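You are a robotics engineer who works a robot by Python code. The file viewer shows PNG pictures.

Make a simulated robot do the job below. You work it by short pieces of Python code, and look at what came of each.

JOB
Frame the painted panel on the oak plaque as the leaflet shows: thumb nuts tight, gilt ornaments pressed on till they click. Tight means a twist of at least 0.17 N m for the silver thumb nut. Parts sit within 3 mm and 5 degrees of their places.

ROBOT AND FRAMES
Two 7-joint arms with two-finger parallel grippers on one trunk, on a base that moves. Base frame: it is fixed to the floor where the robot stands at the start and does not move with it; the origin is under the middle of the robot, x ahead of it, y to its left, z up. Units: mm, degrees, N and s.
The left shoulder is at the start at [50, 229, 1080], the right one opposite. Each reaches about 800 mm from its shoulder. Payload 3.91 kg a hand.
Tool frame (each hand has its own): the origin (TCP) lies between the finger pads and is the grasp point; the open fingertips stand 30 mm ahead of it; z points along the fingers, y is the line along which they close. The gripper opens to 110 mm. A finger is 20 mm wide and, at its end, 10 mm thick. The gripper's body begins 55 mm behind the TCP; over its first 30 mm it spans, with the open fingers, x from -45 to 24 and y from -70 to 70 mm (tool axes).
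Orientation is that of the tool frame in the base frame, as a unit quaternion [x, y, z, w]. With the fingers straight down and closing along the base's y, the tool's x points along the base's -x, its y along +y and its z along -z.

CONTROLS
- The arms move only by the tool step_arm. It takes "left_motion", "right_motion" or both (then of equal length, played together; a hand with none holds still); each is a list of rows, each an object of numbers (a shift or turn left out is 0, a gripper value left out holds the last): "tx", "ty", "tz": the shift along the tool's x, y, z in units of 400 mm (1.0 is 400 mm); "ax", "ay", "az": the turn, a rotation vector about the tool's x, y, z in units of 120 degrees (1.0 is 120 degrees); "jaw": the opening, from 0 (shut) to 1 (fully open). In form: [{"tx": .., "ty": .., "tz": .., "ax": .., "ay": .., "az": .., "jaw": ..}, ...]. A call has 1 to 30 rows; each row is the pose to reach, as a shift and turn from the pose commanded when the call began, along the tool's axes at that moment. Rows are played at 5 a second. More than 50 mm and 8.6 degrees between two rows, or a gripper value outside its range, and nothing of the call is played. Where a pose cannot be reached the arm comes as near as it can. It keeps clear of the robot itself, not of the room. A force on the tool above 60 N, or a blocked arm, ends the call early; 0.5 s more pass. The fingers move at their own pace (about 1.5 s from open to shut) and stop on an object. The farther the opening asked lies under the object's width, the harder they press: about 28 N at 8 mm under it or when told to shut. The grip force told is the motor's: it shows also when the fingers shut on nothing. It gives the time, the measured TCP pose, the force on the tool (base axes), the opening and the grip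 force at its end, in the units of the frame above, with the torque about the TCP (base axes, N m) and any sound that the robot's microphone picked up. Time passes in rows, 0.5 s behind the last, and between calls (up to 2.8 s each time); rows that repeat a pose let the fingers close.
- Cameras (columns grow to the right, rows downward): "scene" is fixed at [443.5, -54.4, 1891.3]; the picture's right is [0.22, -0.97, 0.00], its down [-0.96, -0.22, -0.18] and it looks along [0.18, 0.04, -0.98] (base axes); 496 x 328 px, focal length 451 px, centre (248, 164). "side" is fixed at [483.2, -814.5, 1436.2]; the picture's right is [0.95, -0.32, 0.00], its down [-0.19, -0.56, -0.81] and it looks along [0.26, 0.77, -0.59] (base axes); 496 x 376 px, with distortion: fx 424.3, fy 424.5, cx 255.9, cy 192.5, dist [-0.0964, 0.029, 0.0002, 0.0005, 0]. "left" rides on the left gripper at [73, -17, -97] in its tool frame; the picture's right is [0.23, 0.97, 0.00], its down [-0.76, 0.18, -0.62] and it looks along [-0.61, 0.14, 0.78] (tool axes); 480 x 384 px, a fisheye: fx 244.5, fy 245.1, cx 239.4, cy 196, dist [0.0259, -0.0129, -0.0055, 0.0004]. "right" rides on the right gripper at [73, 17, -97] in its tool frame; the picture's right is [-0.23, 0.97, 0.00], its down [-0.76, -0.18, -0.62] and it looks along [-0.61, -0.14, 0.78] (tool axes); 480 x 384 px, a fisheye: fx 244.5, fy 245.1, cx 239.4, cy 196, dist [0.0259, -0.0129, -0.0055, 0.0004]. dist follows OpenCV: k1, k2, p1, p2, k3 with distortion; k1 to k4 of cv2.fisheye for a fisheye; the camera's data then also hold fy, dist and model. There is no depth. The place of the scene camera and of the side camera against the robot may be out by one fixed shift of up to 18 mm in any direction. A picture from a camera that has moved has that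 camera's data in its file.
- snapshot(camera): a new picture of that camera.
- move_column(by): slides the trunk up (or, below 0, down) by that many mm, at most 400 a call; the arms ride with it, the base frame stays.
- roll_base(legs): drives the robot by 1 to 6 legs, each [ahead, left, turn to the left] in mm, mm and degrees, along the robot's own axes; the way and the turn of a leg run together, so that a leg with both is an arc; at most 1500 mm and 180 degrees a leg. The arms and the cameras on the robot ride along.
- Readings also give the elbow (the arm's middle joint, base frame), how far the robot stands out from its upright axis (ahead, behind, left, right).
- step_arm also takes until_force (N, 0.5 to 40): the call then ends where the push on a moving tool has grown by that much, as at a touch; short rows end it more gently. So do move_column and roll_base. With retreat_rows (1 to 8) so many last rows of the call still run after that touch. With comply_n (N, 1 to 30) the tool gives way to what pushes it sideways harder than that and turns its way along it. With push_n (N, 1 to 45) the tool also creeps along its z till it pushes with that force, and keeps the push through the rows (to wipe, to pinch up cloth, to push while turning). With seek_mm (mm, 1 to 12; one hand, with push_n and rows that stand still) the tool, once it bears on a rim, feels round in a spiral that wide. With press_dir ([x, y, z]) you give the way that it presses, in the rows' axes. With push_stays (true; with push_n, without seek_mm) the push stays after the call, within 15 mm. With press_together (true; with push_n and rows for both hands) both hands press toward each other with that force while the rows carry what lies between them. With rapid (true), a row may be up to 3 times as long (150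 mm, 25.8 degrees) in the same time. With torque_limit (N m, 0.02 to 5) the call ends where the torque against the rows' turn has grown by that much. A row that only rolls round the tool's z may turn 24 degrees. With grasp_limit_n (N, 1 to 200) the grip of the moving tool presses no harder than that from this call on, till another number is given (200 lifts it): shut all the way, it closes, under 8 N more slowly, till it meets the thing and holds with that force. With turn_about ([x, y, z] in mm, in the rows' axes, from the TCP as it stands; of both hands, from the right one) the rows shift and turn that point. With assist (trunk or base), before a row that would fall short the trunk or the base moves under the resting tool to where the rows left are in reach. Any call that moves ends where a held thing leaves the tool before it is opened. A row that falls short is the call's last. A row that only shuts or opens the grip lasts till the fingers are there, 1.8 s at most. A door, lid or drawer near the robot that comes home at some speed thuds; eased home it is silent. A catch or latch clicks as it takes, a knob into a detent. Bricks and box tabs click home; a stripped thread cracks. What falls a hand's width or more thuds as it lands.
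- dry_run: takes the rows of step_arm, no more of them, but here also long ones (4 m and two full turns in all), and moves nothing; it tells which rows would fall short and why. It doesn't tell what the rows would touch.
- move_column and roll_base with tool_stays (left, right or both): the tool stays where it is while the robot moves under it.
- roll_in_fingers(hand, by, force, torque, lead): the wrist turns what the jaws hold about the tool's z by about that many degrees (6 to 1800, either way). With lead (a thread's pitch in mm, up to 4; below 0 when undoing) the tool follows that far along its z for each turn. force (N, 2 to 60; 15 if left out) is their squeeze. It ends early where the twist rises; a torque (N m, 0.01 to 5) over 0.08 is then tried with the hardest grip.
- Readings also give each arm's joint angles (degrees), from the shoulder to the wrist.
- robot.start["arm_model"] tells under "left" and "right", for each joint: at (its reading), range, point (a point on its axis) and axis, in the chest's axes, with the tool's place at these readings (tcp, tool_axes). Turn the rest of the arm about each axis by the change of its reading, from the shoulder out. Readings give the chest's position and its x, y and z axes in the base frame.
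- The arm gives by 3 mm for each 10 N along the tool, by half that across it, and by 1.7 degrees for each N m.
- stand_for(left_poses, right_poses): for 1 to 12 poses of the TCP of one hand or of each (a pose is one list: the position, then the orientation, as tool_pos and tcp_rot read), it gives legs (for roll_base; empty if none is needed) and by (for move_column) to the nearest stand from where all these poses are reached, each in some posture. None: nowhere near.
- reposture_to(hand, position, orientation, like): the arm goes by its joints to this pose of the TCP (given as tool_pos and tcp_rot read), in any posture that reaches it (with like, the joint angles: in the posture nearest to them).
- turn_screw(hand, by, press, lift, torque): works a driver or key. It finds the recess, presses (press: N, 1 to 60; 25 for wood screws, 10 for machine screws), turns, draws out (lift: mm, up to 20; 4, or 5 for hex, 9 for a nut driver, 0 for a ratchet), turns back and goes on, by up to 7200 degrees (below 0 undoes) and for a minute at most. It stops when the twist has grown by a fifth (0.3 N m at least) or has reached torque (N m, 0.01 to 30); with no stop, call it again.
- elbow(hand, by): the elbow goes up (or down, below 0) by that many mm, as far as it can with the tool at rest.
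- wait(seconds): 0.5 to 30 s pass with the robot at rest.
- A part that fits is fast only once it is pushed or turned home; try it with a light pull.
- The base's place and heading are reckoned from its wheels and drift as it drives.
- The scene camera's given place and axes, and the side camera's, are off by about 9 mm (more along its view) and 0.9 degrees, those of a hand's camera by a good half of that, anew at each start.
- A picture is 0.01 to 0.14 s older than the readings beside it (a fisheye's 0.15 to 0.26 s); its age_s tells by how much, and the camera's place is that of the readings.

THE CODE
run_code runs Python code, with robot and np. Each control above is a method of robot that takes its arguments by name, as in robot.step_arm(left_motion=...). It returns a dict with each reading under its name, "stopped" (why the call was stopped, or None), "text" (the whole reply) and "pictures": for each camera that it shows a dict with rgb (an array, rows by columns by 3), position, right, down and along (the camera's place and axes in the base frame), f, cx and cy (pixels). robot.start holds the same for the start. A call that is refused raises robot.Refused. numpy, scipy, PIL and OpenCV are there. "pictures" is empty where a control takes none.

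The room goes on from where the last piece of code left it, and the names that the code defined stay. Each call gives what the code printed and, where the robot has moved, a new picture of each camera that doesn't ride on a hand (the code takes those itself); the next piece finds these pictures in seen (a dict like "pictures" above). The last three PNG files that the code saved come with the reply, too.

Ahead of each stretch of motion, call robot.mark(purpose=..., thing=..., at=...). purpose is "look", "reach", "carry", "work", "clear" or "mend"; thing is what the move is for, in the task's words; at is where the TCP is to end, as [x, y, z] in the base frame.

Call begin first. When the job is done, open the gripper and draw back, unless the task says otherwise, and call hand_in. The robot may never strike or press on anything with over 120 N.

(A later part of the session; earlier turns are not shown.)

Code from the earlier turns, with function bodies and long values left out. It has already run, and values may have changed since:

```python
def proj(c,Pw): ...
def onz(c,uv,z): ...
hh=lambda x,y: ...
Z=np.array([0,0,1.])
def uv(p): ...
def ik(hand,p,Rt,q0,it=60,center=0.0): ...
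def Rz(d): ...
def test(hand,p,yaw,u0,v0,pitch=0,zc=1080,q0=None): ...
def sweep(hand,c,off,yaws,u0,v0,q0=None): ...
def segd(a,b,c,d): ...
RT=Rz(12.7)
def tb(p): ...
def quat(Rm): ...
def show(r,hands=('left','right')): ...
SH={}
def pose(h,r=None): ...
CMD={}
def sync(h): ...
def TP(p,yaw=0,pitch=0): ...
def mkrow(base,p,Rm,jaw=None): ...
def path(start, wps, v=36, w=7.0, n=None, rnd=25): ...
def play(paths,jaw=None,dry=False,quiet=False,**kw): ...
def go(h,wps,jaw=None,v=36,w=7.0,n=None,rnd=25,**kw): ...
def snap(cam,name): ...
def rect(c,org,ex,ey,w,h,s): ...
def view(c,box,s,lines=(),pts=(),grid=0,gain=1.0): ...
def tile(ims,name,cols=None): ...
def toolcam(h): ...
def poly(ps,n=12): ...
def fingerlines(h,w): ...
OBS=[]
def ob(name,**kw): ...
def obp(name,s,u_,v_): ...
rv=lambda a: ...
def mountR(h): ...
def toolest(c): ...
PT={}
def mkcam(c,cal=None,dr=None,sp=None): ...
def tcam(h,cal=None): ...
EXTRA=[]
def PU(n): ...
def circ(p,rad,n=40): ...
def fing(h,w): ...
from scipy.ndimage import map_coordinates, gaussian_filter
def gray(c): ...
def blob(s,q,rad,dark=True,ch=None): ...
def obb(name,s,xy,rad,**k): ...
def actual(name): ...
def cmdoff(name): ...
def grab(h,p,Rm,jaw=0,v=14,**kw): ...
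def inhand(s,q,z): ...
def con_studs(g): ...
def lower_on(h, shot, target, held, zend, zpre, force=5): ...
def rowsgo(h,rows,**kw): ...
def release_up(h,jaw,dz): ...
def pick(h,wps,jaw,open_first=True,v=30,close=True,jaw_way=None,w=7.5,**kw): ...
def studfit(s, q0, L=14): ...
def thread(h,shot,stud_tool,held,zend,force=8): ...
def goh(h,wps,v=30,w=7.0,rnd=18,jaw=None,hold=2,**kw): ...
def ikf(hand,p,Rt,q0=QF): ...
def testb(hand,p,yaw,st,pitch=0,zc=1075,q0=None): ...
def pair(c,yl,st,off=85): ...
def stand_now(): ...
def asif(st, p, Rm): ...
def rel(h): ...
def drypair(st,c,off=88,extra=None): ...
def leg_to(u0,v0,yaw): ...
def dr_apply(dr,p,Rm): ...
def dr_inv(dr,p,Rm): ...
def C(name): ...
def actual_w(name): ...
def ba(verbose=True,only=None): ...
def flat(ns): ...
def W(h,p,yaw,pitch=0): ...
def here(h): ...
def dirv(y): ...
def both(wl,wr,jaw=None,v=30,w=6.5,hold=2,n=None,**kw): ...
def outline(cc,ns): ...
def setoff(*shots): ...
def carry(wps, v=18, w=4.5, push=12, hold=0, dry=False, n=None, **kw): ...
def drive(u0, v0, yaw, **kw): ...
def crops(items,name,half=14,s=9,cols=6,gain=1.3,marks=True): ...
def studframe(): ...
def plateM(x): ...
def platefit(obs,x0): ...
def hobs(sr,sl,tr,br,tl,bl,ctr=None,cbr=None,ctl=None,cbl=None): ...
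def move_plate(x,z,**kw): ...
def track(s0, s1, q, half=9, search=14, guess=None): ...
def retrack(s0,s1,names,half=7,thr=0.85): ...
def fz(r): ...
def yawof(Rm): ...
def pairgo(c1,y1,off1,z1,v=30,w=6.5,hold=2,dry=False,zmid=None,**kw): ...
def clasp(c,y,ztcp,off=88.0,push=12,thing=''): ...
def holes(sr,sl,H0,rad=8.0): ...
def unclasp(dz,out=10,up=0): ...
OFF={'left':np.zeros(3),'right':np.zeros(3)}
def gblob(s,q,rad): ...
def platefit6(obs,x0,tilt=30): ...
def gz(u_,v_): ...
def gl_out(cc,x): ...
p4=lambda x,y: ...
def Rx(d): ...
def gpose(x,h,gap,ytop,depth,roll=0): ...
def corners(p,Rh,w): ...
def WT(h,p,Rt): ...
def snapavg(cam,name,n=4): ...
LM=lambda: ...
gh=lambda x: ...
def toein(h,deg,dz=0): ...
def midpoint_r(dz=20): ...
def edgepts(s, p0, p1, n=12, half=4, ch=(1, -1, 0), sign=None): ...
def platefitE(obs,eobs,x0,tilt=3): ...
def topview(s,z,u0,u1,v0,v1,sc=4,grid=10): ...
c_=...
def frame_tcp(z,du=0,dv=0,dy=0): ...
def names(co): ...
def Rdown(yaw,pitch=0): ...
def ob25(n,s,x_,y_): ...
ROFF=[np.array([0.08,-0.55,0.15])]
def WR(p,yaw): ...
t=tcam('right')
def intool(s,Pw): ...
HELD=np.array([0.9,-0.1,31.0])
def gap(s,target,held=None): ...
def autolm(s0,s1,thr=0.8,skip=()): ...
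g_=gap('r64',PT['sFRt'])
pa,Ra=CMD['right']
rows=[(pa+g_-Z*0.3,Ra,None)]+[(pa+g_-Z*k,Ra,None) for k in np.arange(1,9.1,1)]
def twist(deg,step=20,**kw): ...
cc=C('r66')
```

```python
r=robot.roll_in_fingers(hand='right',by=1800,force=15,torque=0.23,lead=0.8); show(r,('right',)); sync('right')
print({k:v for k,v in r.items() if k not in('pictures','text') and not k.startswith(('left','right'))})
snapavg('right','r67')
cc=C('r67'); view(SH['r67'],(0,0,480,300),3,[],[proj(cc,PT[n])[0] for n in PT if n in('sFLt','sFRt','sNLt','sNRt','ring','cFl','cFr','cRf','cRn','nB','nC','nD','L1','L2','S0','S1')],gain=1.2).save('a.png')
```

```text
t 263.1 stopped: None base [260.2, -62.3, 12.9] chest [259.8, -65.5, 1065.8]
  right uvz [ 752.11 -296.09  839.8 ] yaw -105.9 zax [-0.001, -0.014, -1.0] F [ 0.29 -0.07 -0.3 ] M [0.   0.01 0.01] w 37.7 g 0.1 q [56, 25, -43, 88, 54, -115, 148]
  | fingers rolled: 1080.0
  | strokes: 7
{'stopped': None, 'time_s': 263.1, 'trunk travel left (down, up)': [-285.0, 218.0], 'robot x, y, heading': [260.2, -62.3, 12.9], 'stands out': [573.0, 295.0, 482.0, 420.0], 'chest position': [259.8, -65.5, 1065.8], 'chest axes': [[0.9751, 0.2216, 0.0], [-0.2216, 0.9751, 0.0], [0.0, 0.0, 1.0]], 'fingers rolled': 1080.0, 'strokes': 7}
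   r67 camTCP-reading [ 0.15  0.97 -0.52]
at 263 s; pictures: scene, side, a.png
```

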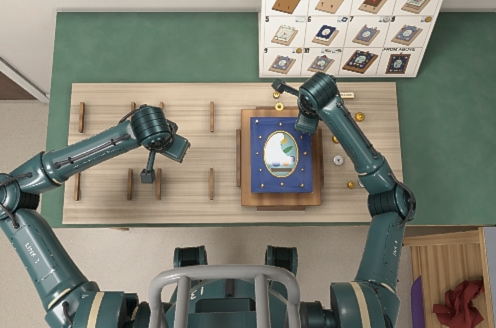

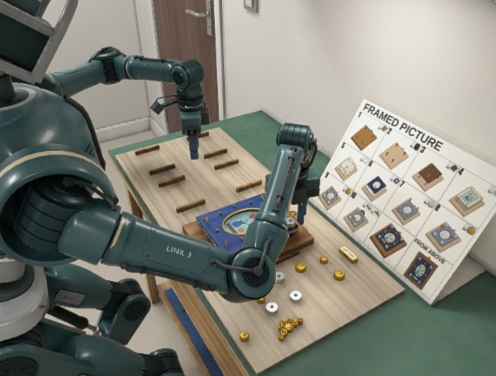

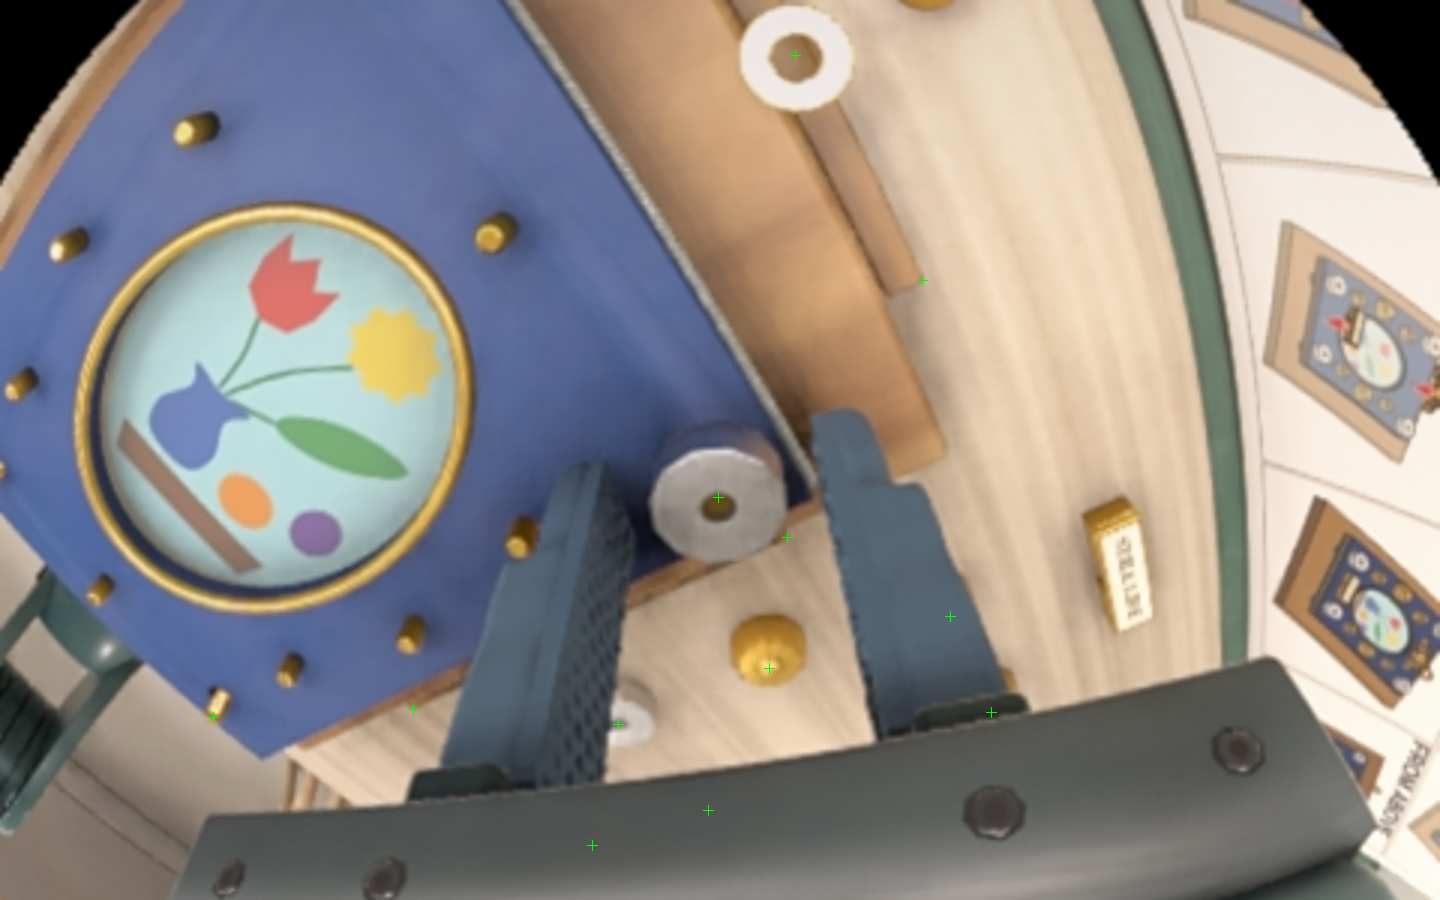

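```python
for n,xy in dict(ring=(796,57),cFr=(921,281),L2=(769,668),sNRt=(216,711)).items(): ob(n,r67=xy)
sg=ba(only=['r67']); setoff('r67')
print('stud',intool('r67',PT['sFRt']))
tile([view(SH[s],(205,130,275,200),8,grid=5,gain=1.2) for s in('r65','r67')]+[topview(s,807.7,660,780,-325,-185,4) for s in('r65','r67')],'a.png',2)
```

```text
left [ 1.51 -2.14  2.38  0.17  0.1   0.39] +- [0.27 0.24 0.32 0.08 0.06 0.06]
right [-3.02 -1.61  6.43  0.46 -0.38 -0.2 ] +- [0.23 0.21 0.29 0.07 0.06 0.05]
drift {0: array([-1.9 ,  2.76,  0.22]), 2: array([-2.16, -5.52, -0.55]), 3: array([-1.63, -0.85,  0.15]), 4: array([-2.19, -4.57, -0.31]), 5: array([-1.74, -0.71,  0.33])}
l26 rms 0.5 [ 0.38 -0.12  0.44 -0.03  0.06 -0.05] [('cLn', [-1.5, -0.2])]
le0 rms 0.42 [ 0.02 -0.05  0.18 -0.02 -0.02 -0.08] [('bcNR', [0.6, -1.3])]
r52 rms 0.58 [ 0.46  0.29 -0.42 -0.06  0.03 -0.1 ] [('cFl', [-1.4, 1.3])]
r67 rms 0.41 [0.1  0.22 1.07 0.03 0.09 0.07] []
right OFF [-0.11 -0.69 -0.85] true [ 750.74 -294.62  840.65] yaw -105.51 zax [-0.003, -0.014, -1.0]
stud [ 0.36 -0.1  24.81]
at 263 s; pictures: a.png
```

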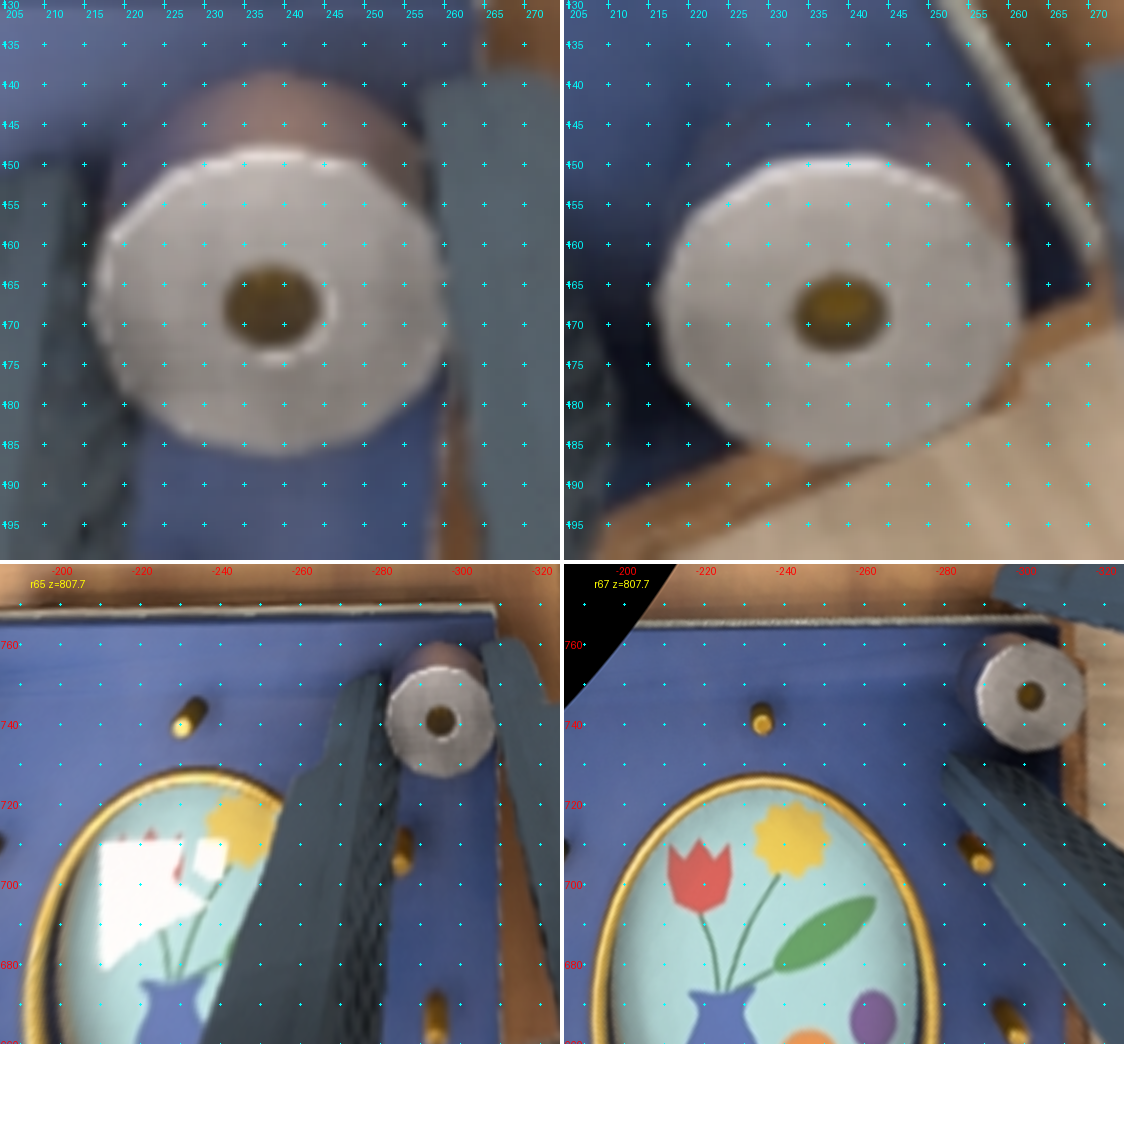

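```python
r=robot.roll_in_fingers(hand='right',by=1800,force=15,torque=0.23,lead=0.5); show(r,('right',)); sync('right')
snapavg('right','r68')
cc=C('r68'); view(SH['r68'],(0,0,480,300),3,[],[proj(cc,PT[n])[0] for n in PT if n in('sFLt','sFRt','sNLt','sNRt','ring','cFl','cFr','cRf','cRn','nB','nC','nD','L1','L2','S0','S1')],gain=1.2).save('a.png')
```

```text
t 283.6 stopped: the twist at the wrist rose to the torque asked for base [260.2, -62.3, 12.9] chest [259.8, -65.5, 1065.8]
  right uvz [ 752.35 -295.94  839.8 ] yaw 59.1 zax [-0.005, -0.009, -1.0] F [-0.22  1.28 -0.1 ] M [-0.02  0.01  0.  ] w 35.5 g 0.1 q [65, 32, -59, 88, 67, -106, -12]
  | fingers rolled: 54.0
  | strokes: 2
  | stopped: the twist at the wrist rose to the torque asked for
   r68 camTCP-reading [-0.09  0.52 -0.52]
at 284 s; pictures: scene, side, a.png
```

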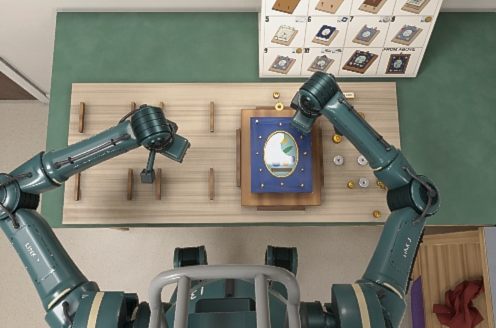

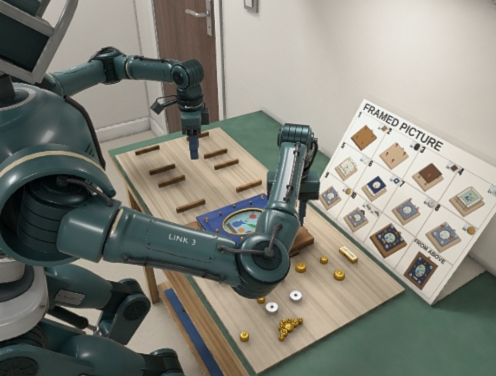

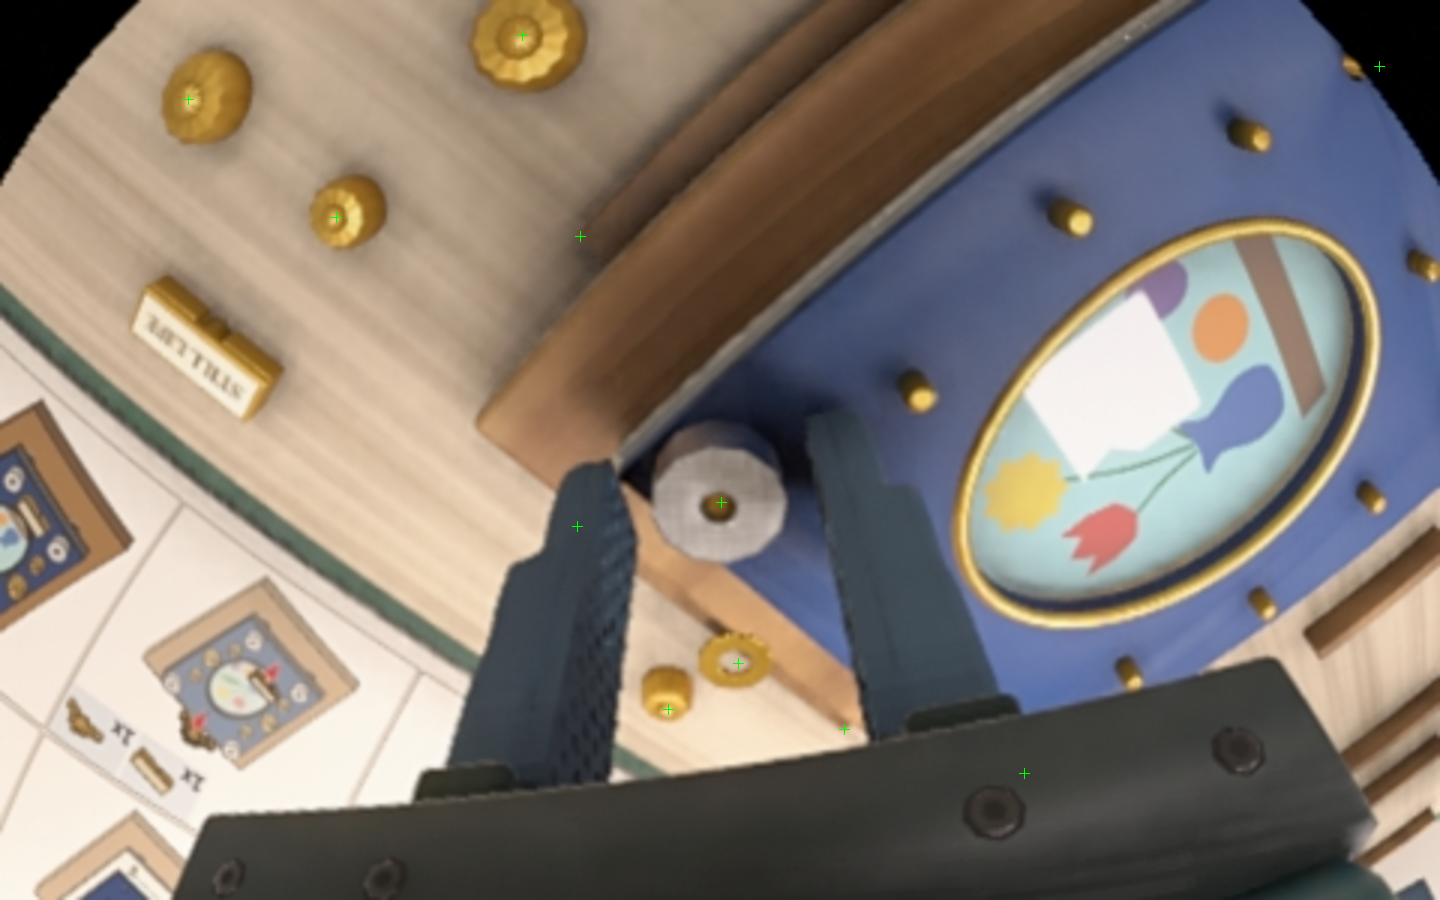

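```python
for n,xy in dict(ring=(735,661),S0=(668,709),L1=(191,100),S1=(336,218),L2=(519,37)).items(): ob(n,r68=xy)
from scipy import ndimage as ndi
def pegc(s,q0,rad=11):
    I=np.asarray(SH[s]['rgb'],float); ch=(I[...,0]-I[...,2])/(I[...,0]+I[...,2]+10)
    o=np.linspace(-rad,rad,int(rad*8)+1); xs,ys=np.meshgrid(o,o); c_=map_coordinates(ch,[ys+q0[1],xs+q0[0]],order=1,mode='nearest')
    m=ndi.binary_fill_holes(c_>-0.03); lab,n=ndi.label(m)
    if n==0: return None
    cs=ndi.center_of_mass(m,lab,range(1,n+1)); k=np.argmin([np.hypot(a-len(o)/2,b-len(o)/2) for a,b in cs]); mk=lab==k+1
    if mk[0].any() or mk[-1].any() or mk[:,0].any() or mk[:,-1].any(): return None
    return np.array([q0[0]+xs[mk].mean(),q0[1]+ys[mk].mean()]),mk.sum()*(o[1]-o[0])**2
PEG=dict(T=(74,0),TL=(40.5,50),L=(0,58.5),BL=(-40.5,50),B=(-75,0),BR=(-40.5,-50),R=(0,-58.5),TR=(40.5,-50))
ba(verbose=False)
its=[]
for k,(a_,b_) in PEG.items():
    PT['g'+k]=tb(np.r_[np.array([670.2,-235.8])+Rz(0.8)[:2,:2]@[a_,b_],813.])
    for s in('r63','r64','r65','r67','r68'):
        q0=proj(C(s),PT['g'+k])[0]
        if not(10<q0[0]<470 and 10<q0[1]<250): continue
        o=pegc(s,q0)
        if o is not None and np.linalg.norm(o[0]-q0)<4: its.append((s,o[0],k,o[1]))
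crops([(s,q,k) for s,q,k,a_ in its],'a.png',half=12,s=6,cols=9,gain=1.2)
print([(s,k,round(a_)) for s,q,k,a_ in its])
```

```text
[('r63', 'T', 80), ('r64', 'T', 109), ('r65', 'T', 113), ('r67', 'T', 152), ('r63', 'TL', 67), ('r64', 'TL', 80), ('r65', 'TL', 80), ('r67', 'TL', 138), ('r63', 'L', 48), ('r64', 'L', 55), ('r65', 'L', 61), ('r67', 'L', 102), ('r63', 'BL', 37), ('r68', 'BL', 70), ('r67', 'B', 63), ('r63', 'BR', 47), ('r67', 'BR', 72), ('r68', 'BR', 131), ('r63', 'R', 67), ('r64', 'R', 81), ('r65', 'R', 86), ('r67', 'R', 103), ('r68', 'R', 163), ('r64', 'TR', 98), ('r65', 'TR', 114), ('r67', 'TR', 144), ('r68', 'TR', 152)]
at 284 s; pictures: a.png
```

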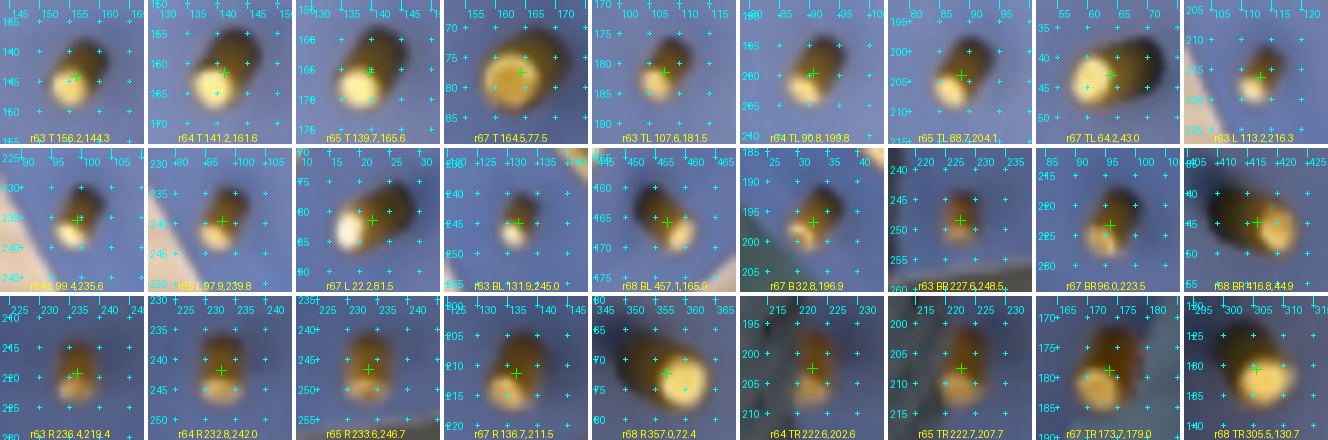

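```python
for s,q,k,a_ in its: obp('g'+k,s,*q)
print([n for n in PT if n.startswith('g')])
```

```text
['gFL', 'gFR', 'gNL', 'gNR', 'gcFL', 'gcFR', 'gcNL', 'gcNR', 'gT', 'gTL', 'gL', 'gBL', 'gB', 'gBR', 'gR', 'gTR']
at 284 s; pictures: none, as the robot has not moved
```

```python
obp('gL','r68',*pegc('r68',hh(1263,605))[0]); 
o=pegc('r68',hh(1130,672),9)
obp('NFR','r67',239.0,168.6); obp('NFR','r68',*blob('r68',hh(718,507),9)); PT['NFR']=PT['sFRt']+Z*4
sg=ba(only=['r63','r64','r65','r67','r68']); setoff('r68')
c_,y_,_=studframe()
for k in PEG: print(k,PU('g'+k),sg['g'+k],'frame coords',(Rz(-y_)@(PU('g'+k)-c_))[:2])
print('nut top',PU('NFR'),sg['NFR'],'stud',PU('sFRt'))
# peg height from the in-hand picture, where the frame's top is at tool z=22
t=tcam('left')
for q in [(762,320),(744,537),(662,682),(187,240),(175,435),(234,596),(475,42)]:
    o=pegc('l56',hh(*q),13)
    if o: print([np.ravel(onz(t,o[0],z_))[:2].round(1).tolist() for z_ in(16,17,18)])
tile([topview(s,809,660,780,-325,-185,4) for s in('r65','r67','r68')],'a.png',3)
```

```text
Traceback (most recent call last):
  File "code116", line 1, in <module>
    obp('gL','r68',*pegc('r68',hh(1263,605))[0]);
                    ~~~~~~~~~~~~~~~~~~~~~~~~^^^
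TypeError: 'NoneType' object is not subscriptable
at 284 s; pictures: none, as the robot has not moved
```

```python
obp('NFR','r67',239.0,168.6); obp('NFR','r68',*blob('r68',hh(718,507),9)); PT['NFR']=PT['sFRt']+Z*4
sg=ba(only=['r63','r64','r65','r67','r68']); setoff('r68')
c_,y_,_=studframe()
for k in PEG: print(k,PU('g'+k),sg['g'+k],'frame coords',(Rz(-y_)@(PU('g'+k)-c_))[:2])
print('nut top',PU('NFR'),sg['NFR'],'stud',PU('sFRt'))
t=tcam('left')
for q in [(762,320),(744,537),(662,682),(187,240),(175,435),(234,596),(475,42)]:
    o=pegc('l56',hh(*q),13)
    if o: print([np.ravel(onz(t,o[0],z_))[:2].round(1).tolist() for z_ in(16,17,18)])
tile([topview(s,809,660,780,-325,-185,3.5) for s in('r65','r67','r68')],'a.png',3)
```

```text
left [ 1.53 -2.14  2.32  0.17  0.11  0.39] +- [0.27 0.24 0.31 0.08 0.06 0.06]
right [-2.88 -1.53  6.49  0.51 -0.38 -0.2 ] +- [0.22 0.2  0.28 0.07 0.06 0.05]
drift {0: array([-2.01,  2.81,  0.21]), 2: array([-2.18, -5.49, -0.55]), 3: array([-1.64, -0.85,  0.15]), 4: array([-2.27, -4.54, -0.32]), 5: array([-1.75, -0.69,  0.32])}
l26 rms 0.5 [ 0.38 -0.11  0.45 -0.03  0.06 -0.05] [('cLn', [-1.5, -0.2])]
le0 rms 0.42 [ 0.06 -0.06  0.18 -0.02 -0.02 -0.08] [('bcNR', [0.6, -1.3])]
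r41 rms 0.38 [ 2.09  0.71  0.22 -0.08 -0.03  0.  ] [('cFr', [-0.7, -1.2])]
r52 rms 0.58 [ 0.47  0.27 -0.4  -0.06  0.03 -0.1 ] [('cFl', [-1.5, 1.4])]
r63 rms 0.23 [-0.38 -0.37  0.08 -0.01  0.07  0.04] []
r64 rms 0.29 [ 0.09 -0.21 -0.22  0.03 -0.03  0.04] []
r65 rms 0.21 [ 0.59  0.24 -0.39  0.   -0.03  0.03] []
r67 rms 0.52 [ 0.41  0.44  0.08 -0.09  0.08 -0.02] [('sNRt', [-0.6, 2.1])]
r68 rms 0.36 [-0.19 -0.03  0.2   0.02  0.    0.02] []
right OFF [ 0.27 -0.26  0.09] true [ 750.59 -294.9   839.71] yaw 59.45 zax [-0.005, -0.009, -1.0]
T [ 743.73 -234.09  812.1 ] [0.57 0.44 0.79] frame coords [73.6   0.81]
TL [ 710.95 -184.22  813.16] [1.13 0.71 1.21] frame coords [41.5  51.12]
L [ 671.09 -177.19  813.8 ] [1.76 0.79 1.44] frame coords [ 1.74 58.69]
BL [ 627.54 -183.92  811.62] [1.16 0.9  0.96] frame coords [-41.9   52.55]
B [ 595.08 -235.65  813.14] [82664.   21385.36 52051.29] frame coords [-75.06   1.26]
BR [ 628.86 -286.31  811.71] [0.76 0.49 0.68] frame coords [-41.96 -49.85]
R [ 669.97 -293.9   811.46] [0.56 0.44 0.54] frame coords [ -0.97 -58.  ]
TR [ 711.05 -285.55  811.53] [0.47 0.43 0.5 ] frame coords [ 40.22 -50.2 ]
nut top [ 750.76 -294.9   817.87] [0.44 0.48 0.53] stud [ 750.65 -294.62  815.87]
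[[41.3, -5.2], [41.0, -5.1], [40.7, -4.9]]
[[0.9, 2.5], [0.2, 2.7], [-0.5, 2.9]]
[[-39.9, -5.5], [-40.9, -5.3], [-42.0, -5.2]]
[[41.2, -106.3], [40.9, -107.0], [40.6, -107.8]]
[[0.5, -114.4], [-0.2, -115.2], [-0.9, -116.1]]
[[-40.2, -106.6], [-41.3, -107.4], [-42.3, -108.2]]
[[75.9, -55.6], [75.9, -55.9], [75.9, -56.2]]
at 284 s; pictures: a.png
```

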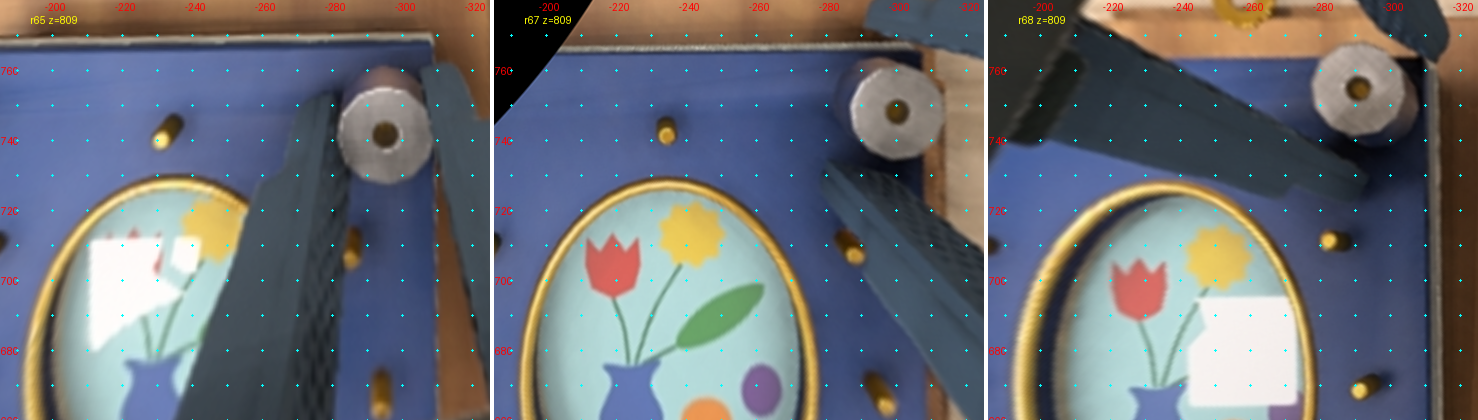

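```python
OBS[:]=[o for o in OBS if o[:2]!=('sNRt','r67')]
print(PU('cRf'),PU('cRn'))
def rise(dz):
    p_=here('right'); R_=RT.T@CMD['right'][1]; yw=np.degrees(np.arctan2(-R_[1,0],-R_[0,0])); return p_+[0,0,dz],yw
LMS=['sFLt','sFRt','sNLt','sNRt','ring','cFl','cFr','cRf','cRn','cNl','cNr','nB','nC','nD','L1','L2','S0','S1']+['g'+k for k in PEG]
def look(name,box=(0,0,480,300),s=3,h='right'):
    snapavg(h,name); cc=C(name); view(SH[name],box,s,[],[proj(cc,PT[n])[0] for n in LMS],gain=1.2).save('a.png')
nB=PU('nB'); OFF['right']=tb([0.1,-0.6,-0.6]); ROFF[0]=np.array([0.1,-0.3,0.1])
pa,Ra=CMD['right']
robot.mark(purpose='reach',thing='silver thumb nut',at=WR([nB[0],nB[1],790],105)[0].tolist())
r=goh('right',[(pa+Z*28,Ra),WR([680,-378,862],98),WR([nB[0],nB[1],815],105)],v=22,jaw=36,hold=3)
look('r69')
```

```text
[ 745.92 -344.48  764.52] [ 597.2  -346.79  764.7 ]
t 286.9 stopped: None base [260.2, -62.3, 12.9] chest [260.6, -66.3, 1063.6]
  right uvz [ 662.78 -386.77  813.9 ] yaw 104.6 zax [0.006, 0.0, -1.0] F [ 0.2  -0.04  0.2 ] M [ 0.04 -0.02  0.01] w 35.5 g 0.0 q [62, 58, -66, 111, 76, -94, -55]
  | right joints allow a turn about the tool's z of: [230.0, -110.0]
  meas-cmd [-1.1 -0.9 -0.5]
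   r69 camTCP-reading [ 0.26  0.13 -0.4 ]
at 287 s; pictures: scene, side, a.png
```

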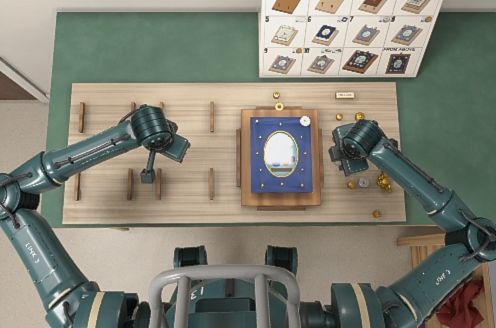

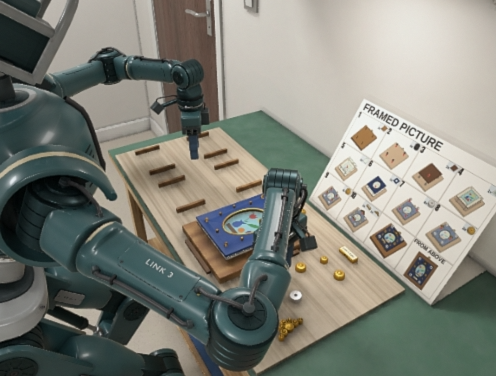

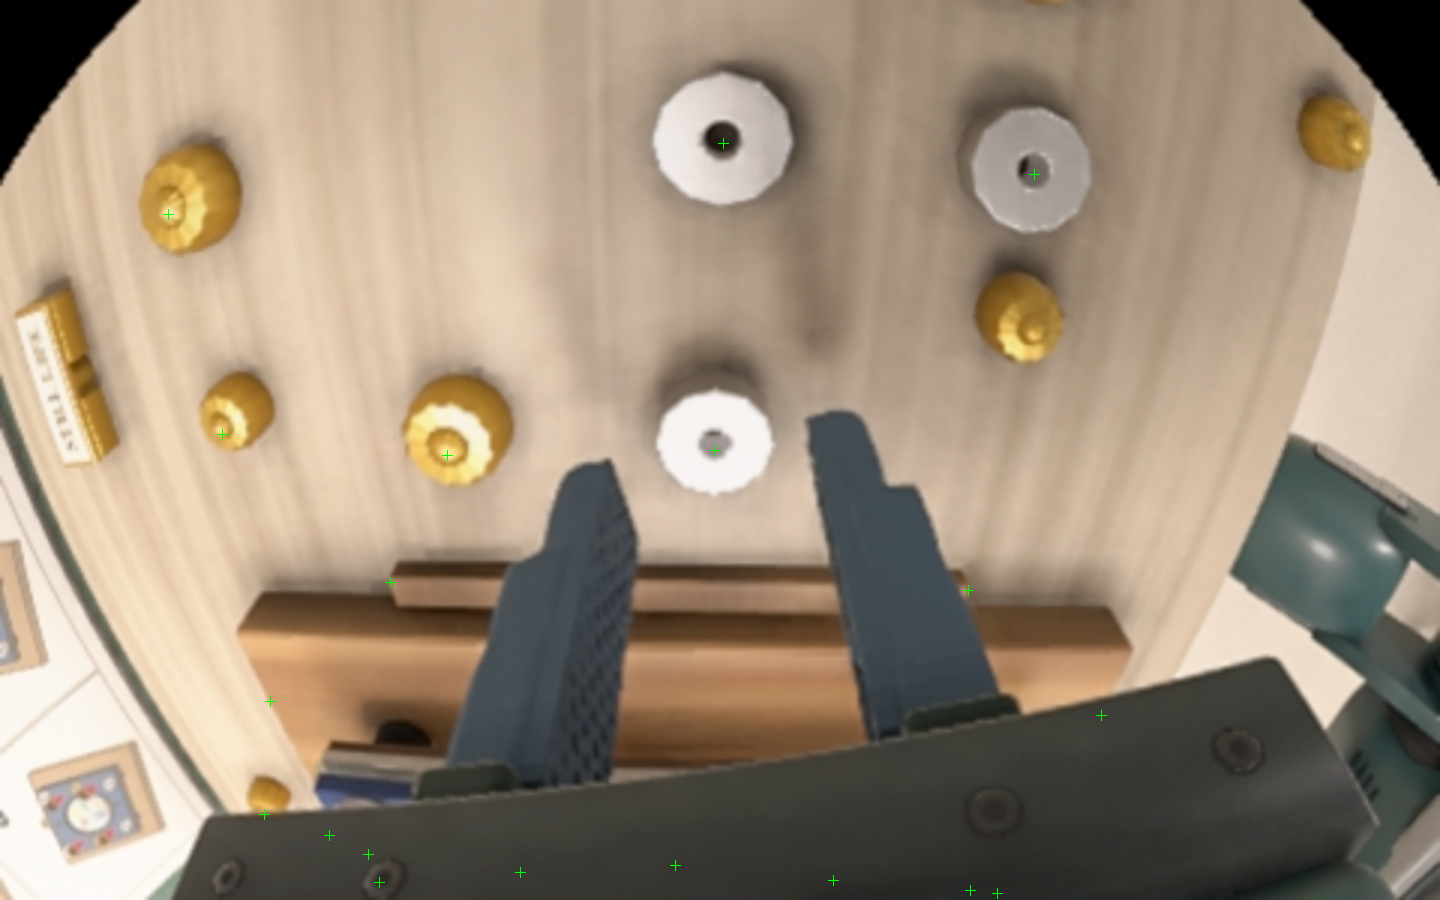

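```python
for n,xy in dict(nB=(715,443),nC=(723,139),nD=(1032,169),L2=(447,447),L1=(171,206),S1=(223,426),cRf=(391,578),cRn=(969,584),S2=(1030,327),S3=(1355,143)).items(): ob(n,r69=xy)
ob('S2',r63=(991,709)); PT['S2']=tb(np.array([601,-417,769.3])); PT['S3']=tb(np.array([525,-478,769.3]))
EXTRA.append(lambda P:[(P('S3')[2]-P('S2')[2])/0.3,(P('S2')[2]-P('S1')[2])/0.3,(P('S0')[2]-P('S1')[2])/0.3])
EXTRA.append(lambda P:[(P('g'+k)[2]-P('gR')[2])/0.3 for k in PEG if k!='R'])
sg=ba(only=['r69']); setoff('r69')
for n in('nB','nC','nD','L1','L2','S0','S1','S2','S3'): print(n,PU(n))
print(intool('r69',PT['nB']))
```

```text
left [ 1.52 -2.17  2.34  0.17  0.1   0.4 ] +- [0.27 0.24 0.31 0.08 0.06 0.06]
right [-2.95 -1.64  6.44  0.48 -0.41 -0.21] +- [0.21 0.2  0.28 0.06 0.06 0.05]
drift {0: array([-2.  ,  2.71,  0.22]), 2: array([-2.24, -5.41, -0.55]), 3: array([-1.65, -0.85,  0.16]), 4: array([-2.26, -4.48, -0.3 ]), 5: array([-1.78, -0.6 ,  0.32])}
l26 rms 0.5 [ 0.37 -0.09  0.45 -0.03  0.06 -0.06] [('cLn', [-1.5, -0.2])]
le0 rms 0.42 [ 0.02 -0.01  0.2  -0.01 -0.02 -0.08] [('bcNR', [0.6, -1.3])]
r41 rms 0.38 [ 2.12  0.67  0.16 -0.06 -0.02 -0.  ] [('cFr', [-0.8, -1.2])]
r52 rms 0.59 [ 0.49  0.3  -0.49 -0.04  0.02 -0.08] [('cFl', [-1.4, 1.4]), ('nC', [0.0, 1.2])]
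r69 rms 0.2 [-0.28  0.97  0.87  0.    0.01  0.01] []
right OFF [ 1.05 -0.15 -0.15] true [ 661.85 -385.35  814.55] yaw 104.97 zax [0.005, 0.0, -1.0]
nB [ 662.83 -385.04  767.83]
nC [ 663.39 -447.25  767.72]
nD [ 605.85 -447.93  767.72]
L1 [ 779.17 -445.66  768.41]
L2 [ 720.7  -384.34  769.01]
S0 [ 836.6  -228.55  768.9 ]
S1 [ 778.7  -392.1   768.86]
S2 [ 600.46 -416.02  768.71]
S3 [ 525.87 -476.33  768.71]
[-0.11 -0.79 46.72]
at 287 s; pictures: none, as the robot has not moved
```

```python
ROFF[0]=np.array([0.1,-0.05,0.15])
nB=PU('nB'); r=grab('right',*WR([nB[0],nB[1],790.3],105),jaw=0,v=7,grasp_limit_n=200)
snapavg('right','r70'); view(SH['r70'],(205,130,275,200),8,grid=5).save('b.png')
assert 22<r['right_gripper_width']<26
sp=PU('sNLt'); OFF['right']=tb([0.3,-1.0,-0.6])
robot.mark(purpose='carry',thing='silver thumb nut',at=WR([sp[0],sp[1],845],215)[0].tolist())
wps=[WR([nB[0],nB[1],850],110),WR([640,-320,872],150),WR([sp[0],sp[1],868],215)]
rr=play({'right':path(CMD['right'],wps,v=26,w=7.5)},dry=True)
if 'every row' in rr['text']:
    r=goh('right',wps,v=26,w=7.5,hold=3); look('r71')
```

```text
t 288.9 stopped: None base [260.2, -62.3, 12.9] chest [260.6, -66.3, 1063.6]
  right uvz [ 663.89 -385.07  790.5 ] yaw 104.8 zax [-0.003, -0.003, -1.0] F [ 0.1  -0.02 -0.4 ] M [-0.02  0.04 -0.02] w 23.1 g 27.7 q [60, 57, -68, 109, 74, -92, -56]
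  | right joints allow a turn about the tool's z of: [240.0, -110.0]
  meas-cmd [-0.99  0.49  0.35]
   r70 camTCP-reading [ 1.   -0.97 -0.71]
every row is in reach
t 294.0 stopped: None base [260.2, -62.3, 12.9] chest [260.6, -66.3, 1064.0]
  right uvz [ 592.7  -189.23  868.5 ] yaw -145.3 zax [0.001, 0.004, -1.0] F [-0.58 -0.28  0.4 ] M [-0.02  0.01  0.03] w 23.1 g 28.0 q [76, 29, -77, 120, 83, -101, -126]
  | right joints allow a turn about the tool's z of: [300.0, -40.0]
  meas-cmd [0.4  0.86 1.1 ]
   r71 camTCP-reading [ 0.25 -0.65 -1.4 ]
at 294 s; pictures: scene, side, b.png, a.png
```

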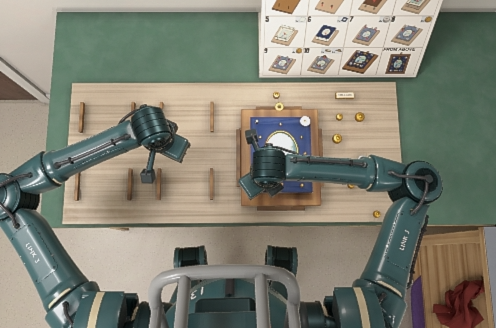

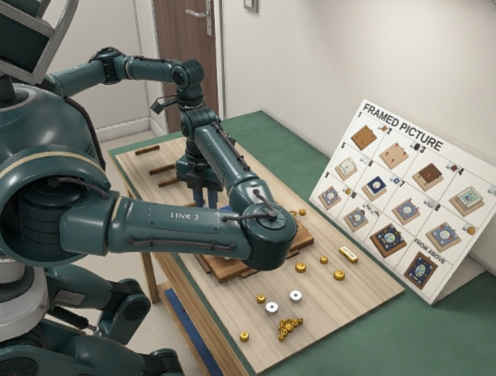

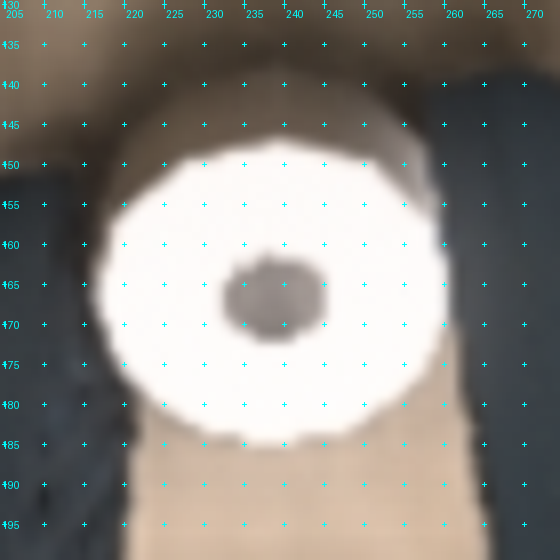

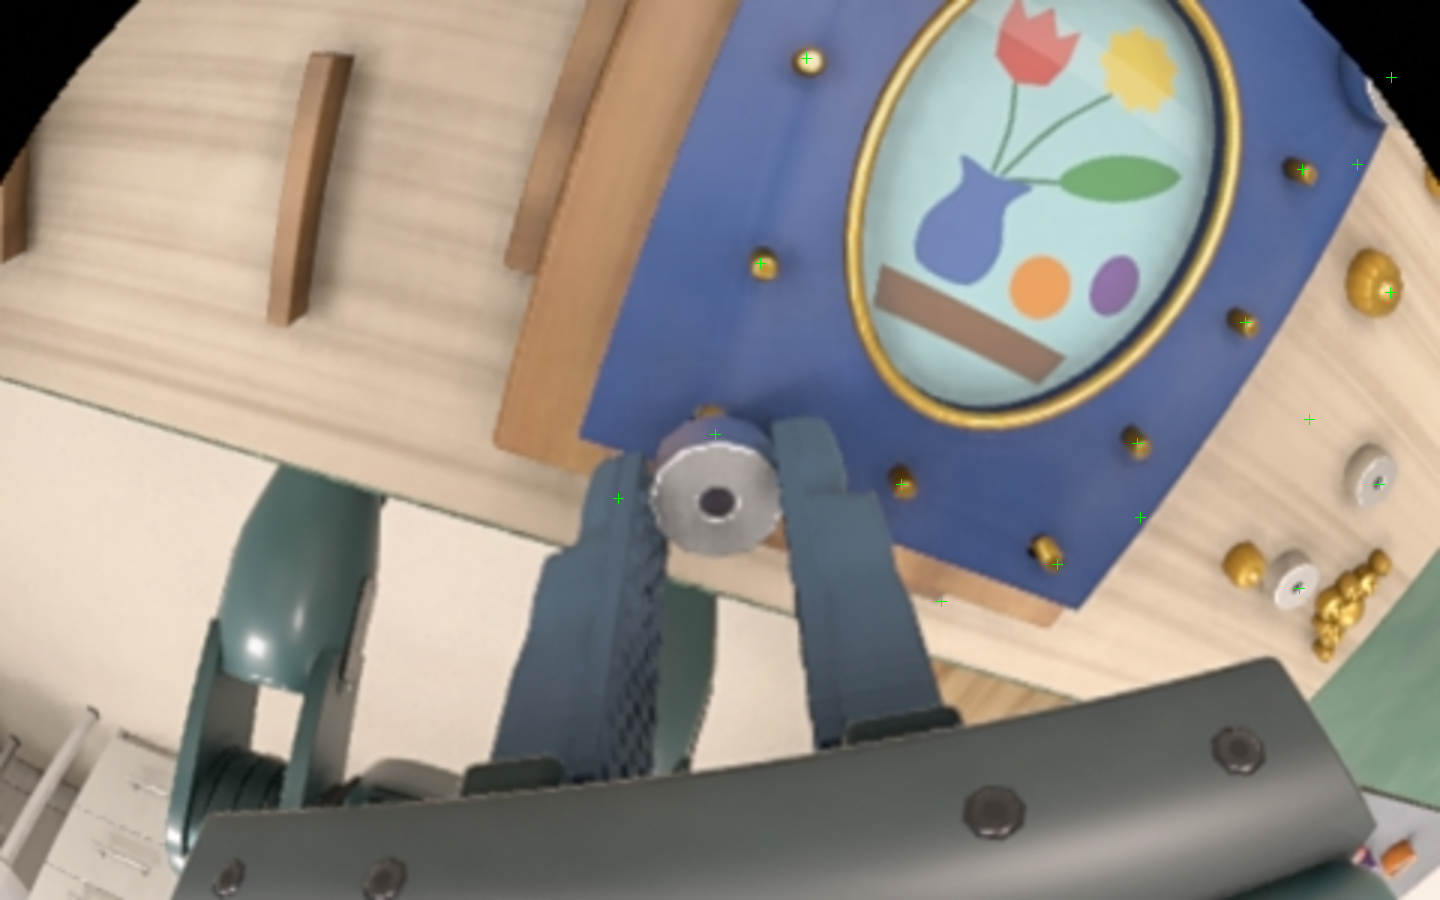

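```python
def pegs(s,skip=(),lim=4):
    got=[]
    for k in PEG:
        if k in skip or k in DONE: continue
        q0=proj(C(s),PT['g'+k])[0]
        if not(10<q0[0]<470 and 10<q0[1]<250): continue
        o=pegc(s,q0)
        if o is not None and np.linalg.norm(o[0]-q0)<lim:
            OBS[:]=[a_ for a_ in OBS if a_[:2]!=('g'+k,s)]; obp('g'+k,s,*o[0]); got.append(k)
    return got
DONE=set()
print(pegs('r71'))
for n,xy in dict(cLn=(505,262),sNRt=(1054,562),nC=(1378,484),nD=(1298,587),L2=(1388,291)).items(): ob(n,r71=xy)
sg=ba(only=['r71']); setoff('r71'); LMS.remove('nB'); LMS+=['cLn','cLf','S2','S3']
hp=np.ravel(onz(tcam('right'),[238.8,166.6],22.4)); print(hp); HELD=np.array([hp[0],hp[1],32.5])
g_=gap('r71',PT['sNLt']); print(uv(g_),PU('sNLt'))
pa,Ra=CMD['right']
r=goh('right',[(pa+g_+Z*3.0,Ra)],v=8,hold=3,until_force=5)
snapavg('right','r72'); pegs('r72'); autolm('r71','r72',skip=['g'+k for k in PEG]); print(uv(gap('r72',PT['sNLt'])))
```

```text
['L', 'BL', 'B', 'BR', 'R', 'TR']
left [ 1.53 -2.14  2.37  0.17  0.11  0.39] +- [0.27 0.24 0.31 0.08 0.06 0.06]
right [-2.92 -1.67  6.45  0.49 -0.43 -0.19] +- [0.21 0.19 0.28 0.06 0.06 0.05]
drift {0: array([-2.02,  2.65,  0.23]), 2: array([-2.3 , -5.46, -0.54]), 3: array([-1.64, -0.86,  0.16]), 4: array([-2.38, -4.53, -0.3 ]), 5: array([-1.77, -0.68,  0.35])}
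l26 rms 0.49 [ 0.35 -0.08  0.42 -0.03  0.06 -0.05] [('cLn', [-1.4, -0.2])]
le0 rms 0.42 [ 0.02  0.02  0.19 -0.01 -0.02 -0.07] [('bcNR', [0.6, -1.3])]
r52 rms 0.59 [ 0.45  0.28 -0.51 -0.04  0.03 -0.09] [('cFl', [-1.4, 1.4]), ('nC', [0.0, 1.2])]
r71 rms 0.36 [ 0.23  0.17  0.58 -0.1   0.02  0.04] []
right OFF [-0.89 -0.63 -0.91] true [ 591.07 -189.55  868.31] yaw -144.94 zax [0.002, 0.002, -1.0]
[ 0.72 -0.1  22.4 ]
[ -1.75  -0.11 -20.07] [ 589.9  -189.1   815.74]
t 295.6 stopped: None base [260.2, -62.3, 12.9] chest [260.6, -66.3, 1064.0]
  right uvz [ 588.89 -189.3   851.5 ] yaw -145.3 zax [0.001, 0.004, -1.0] F [ 0.2  -0.04 -0.7 ] M [-0.01  0.02  0.02] w 23.1 g 27.9 q [75, 30, -79, 120, 80, -100, -127]
  | right joints allow a turn about the tool's z of: [300.0, -40.0]
  meas-cmd [-1.65  0.91  1.17]
   r72 camTCP-reading [ 0.71 -1.78 -0.2 ]
r72 10 pts, max res 0.74
right OFF [ 0.06 -0.12 -1.1 ] true [ 588.38 -190.25  851.43] yaw -144.94 zax [0.001, 0.003, -1.0]
[ 0.91  0.57 -3.18]
at 296 s; pictures: scene, side
```

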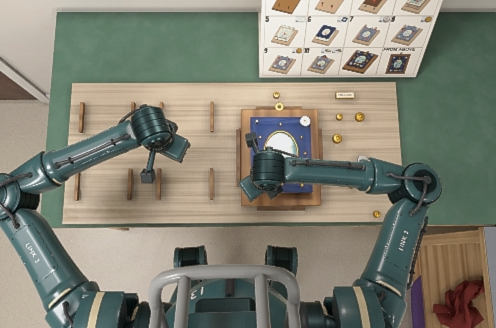

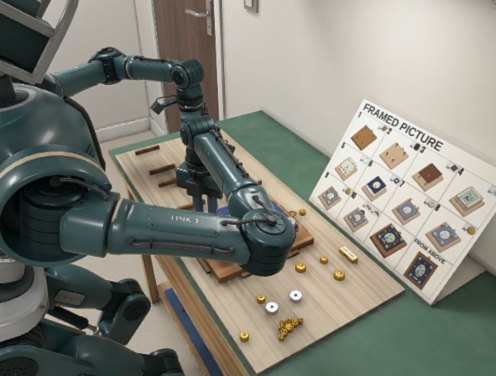

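```python
def seton(s0,s1,target,depth=10,force=4):
    g_=gap(s0,target); g_[2]=0; pa,Ra=CMD['right']
    rows=[(pa+g_-Z*0.4,Ra,None)]+[(pa+g_-Z*k,Ra,None) for k in np.arange(1.2,depth+.1,1.1)]
    r=rowsgo('right',rows,until_force=force)
    snapavg('right',s1); pegs(s1); autolm(s0,s1,skip=['g'+k for k in PEG]); print('gap',uv(gap(s1,target)))
    view(SH[s1],(160,90,320,220),6,[],[proj(C(s1),target)[0]],gain=1.2).save('a.png'); return r
r=seton('r72','r73',PT['sNLt'])
```

```text
t 297.7 stopped: stopped in row 8 (right hand): the force on the tool changed by as much as was asked; the commanded pose now lies on the row's line, as far along as the tool got base [260.2, -62.2, 12.9] chest [260.6, -66.2, 1064.0]
  right uvz [ 591.08 -188.66  845.1 ] yaw -145.3 zax [0.001, 0.004, -1.0] F [ 0.14  1.1  -0.4 ] M [0.   0.01 0.04] w 22.5 g 27.7 q [74, 30, -79, 120, 79, -99, -127]
  | right joints allow a turn about the tool's z of: [300.0, -40.0]
  | stopped in row 8 (right hand): the force on the tool changed by as much as was asked; the commanded pose now lies on the row's line, as far along as the tool got
  resync [-0.37  0.98  4.77]
   r73 camTCP-reading [ 0.17 -0.12 -1.  ]
r73 10 pts, max res 0.88
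right OFF [-0.55  0.4   0.17] true [ 589.53 -189.25  844.93] yaw -144.95 zax [0.001, 0.003, -1.0]
gap [-0.25 -0.44  3.32]
at 298 s; pictures: scene, side, a.png
```

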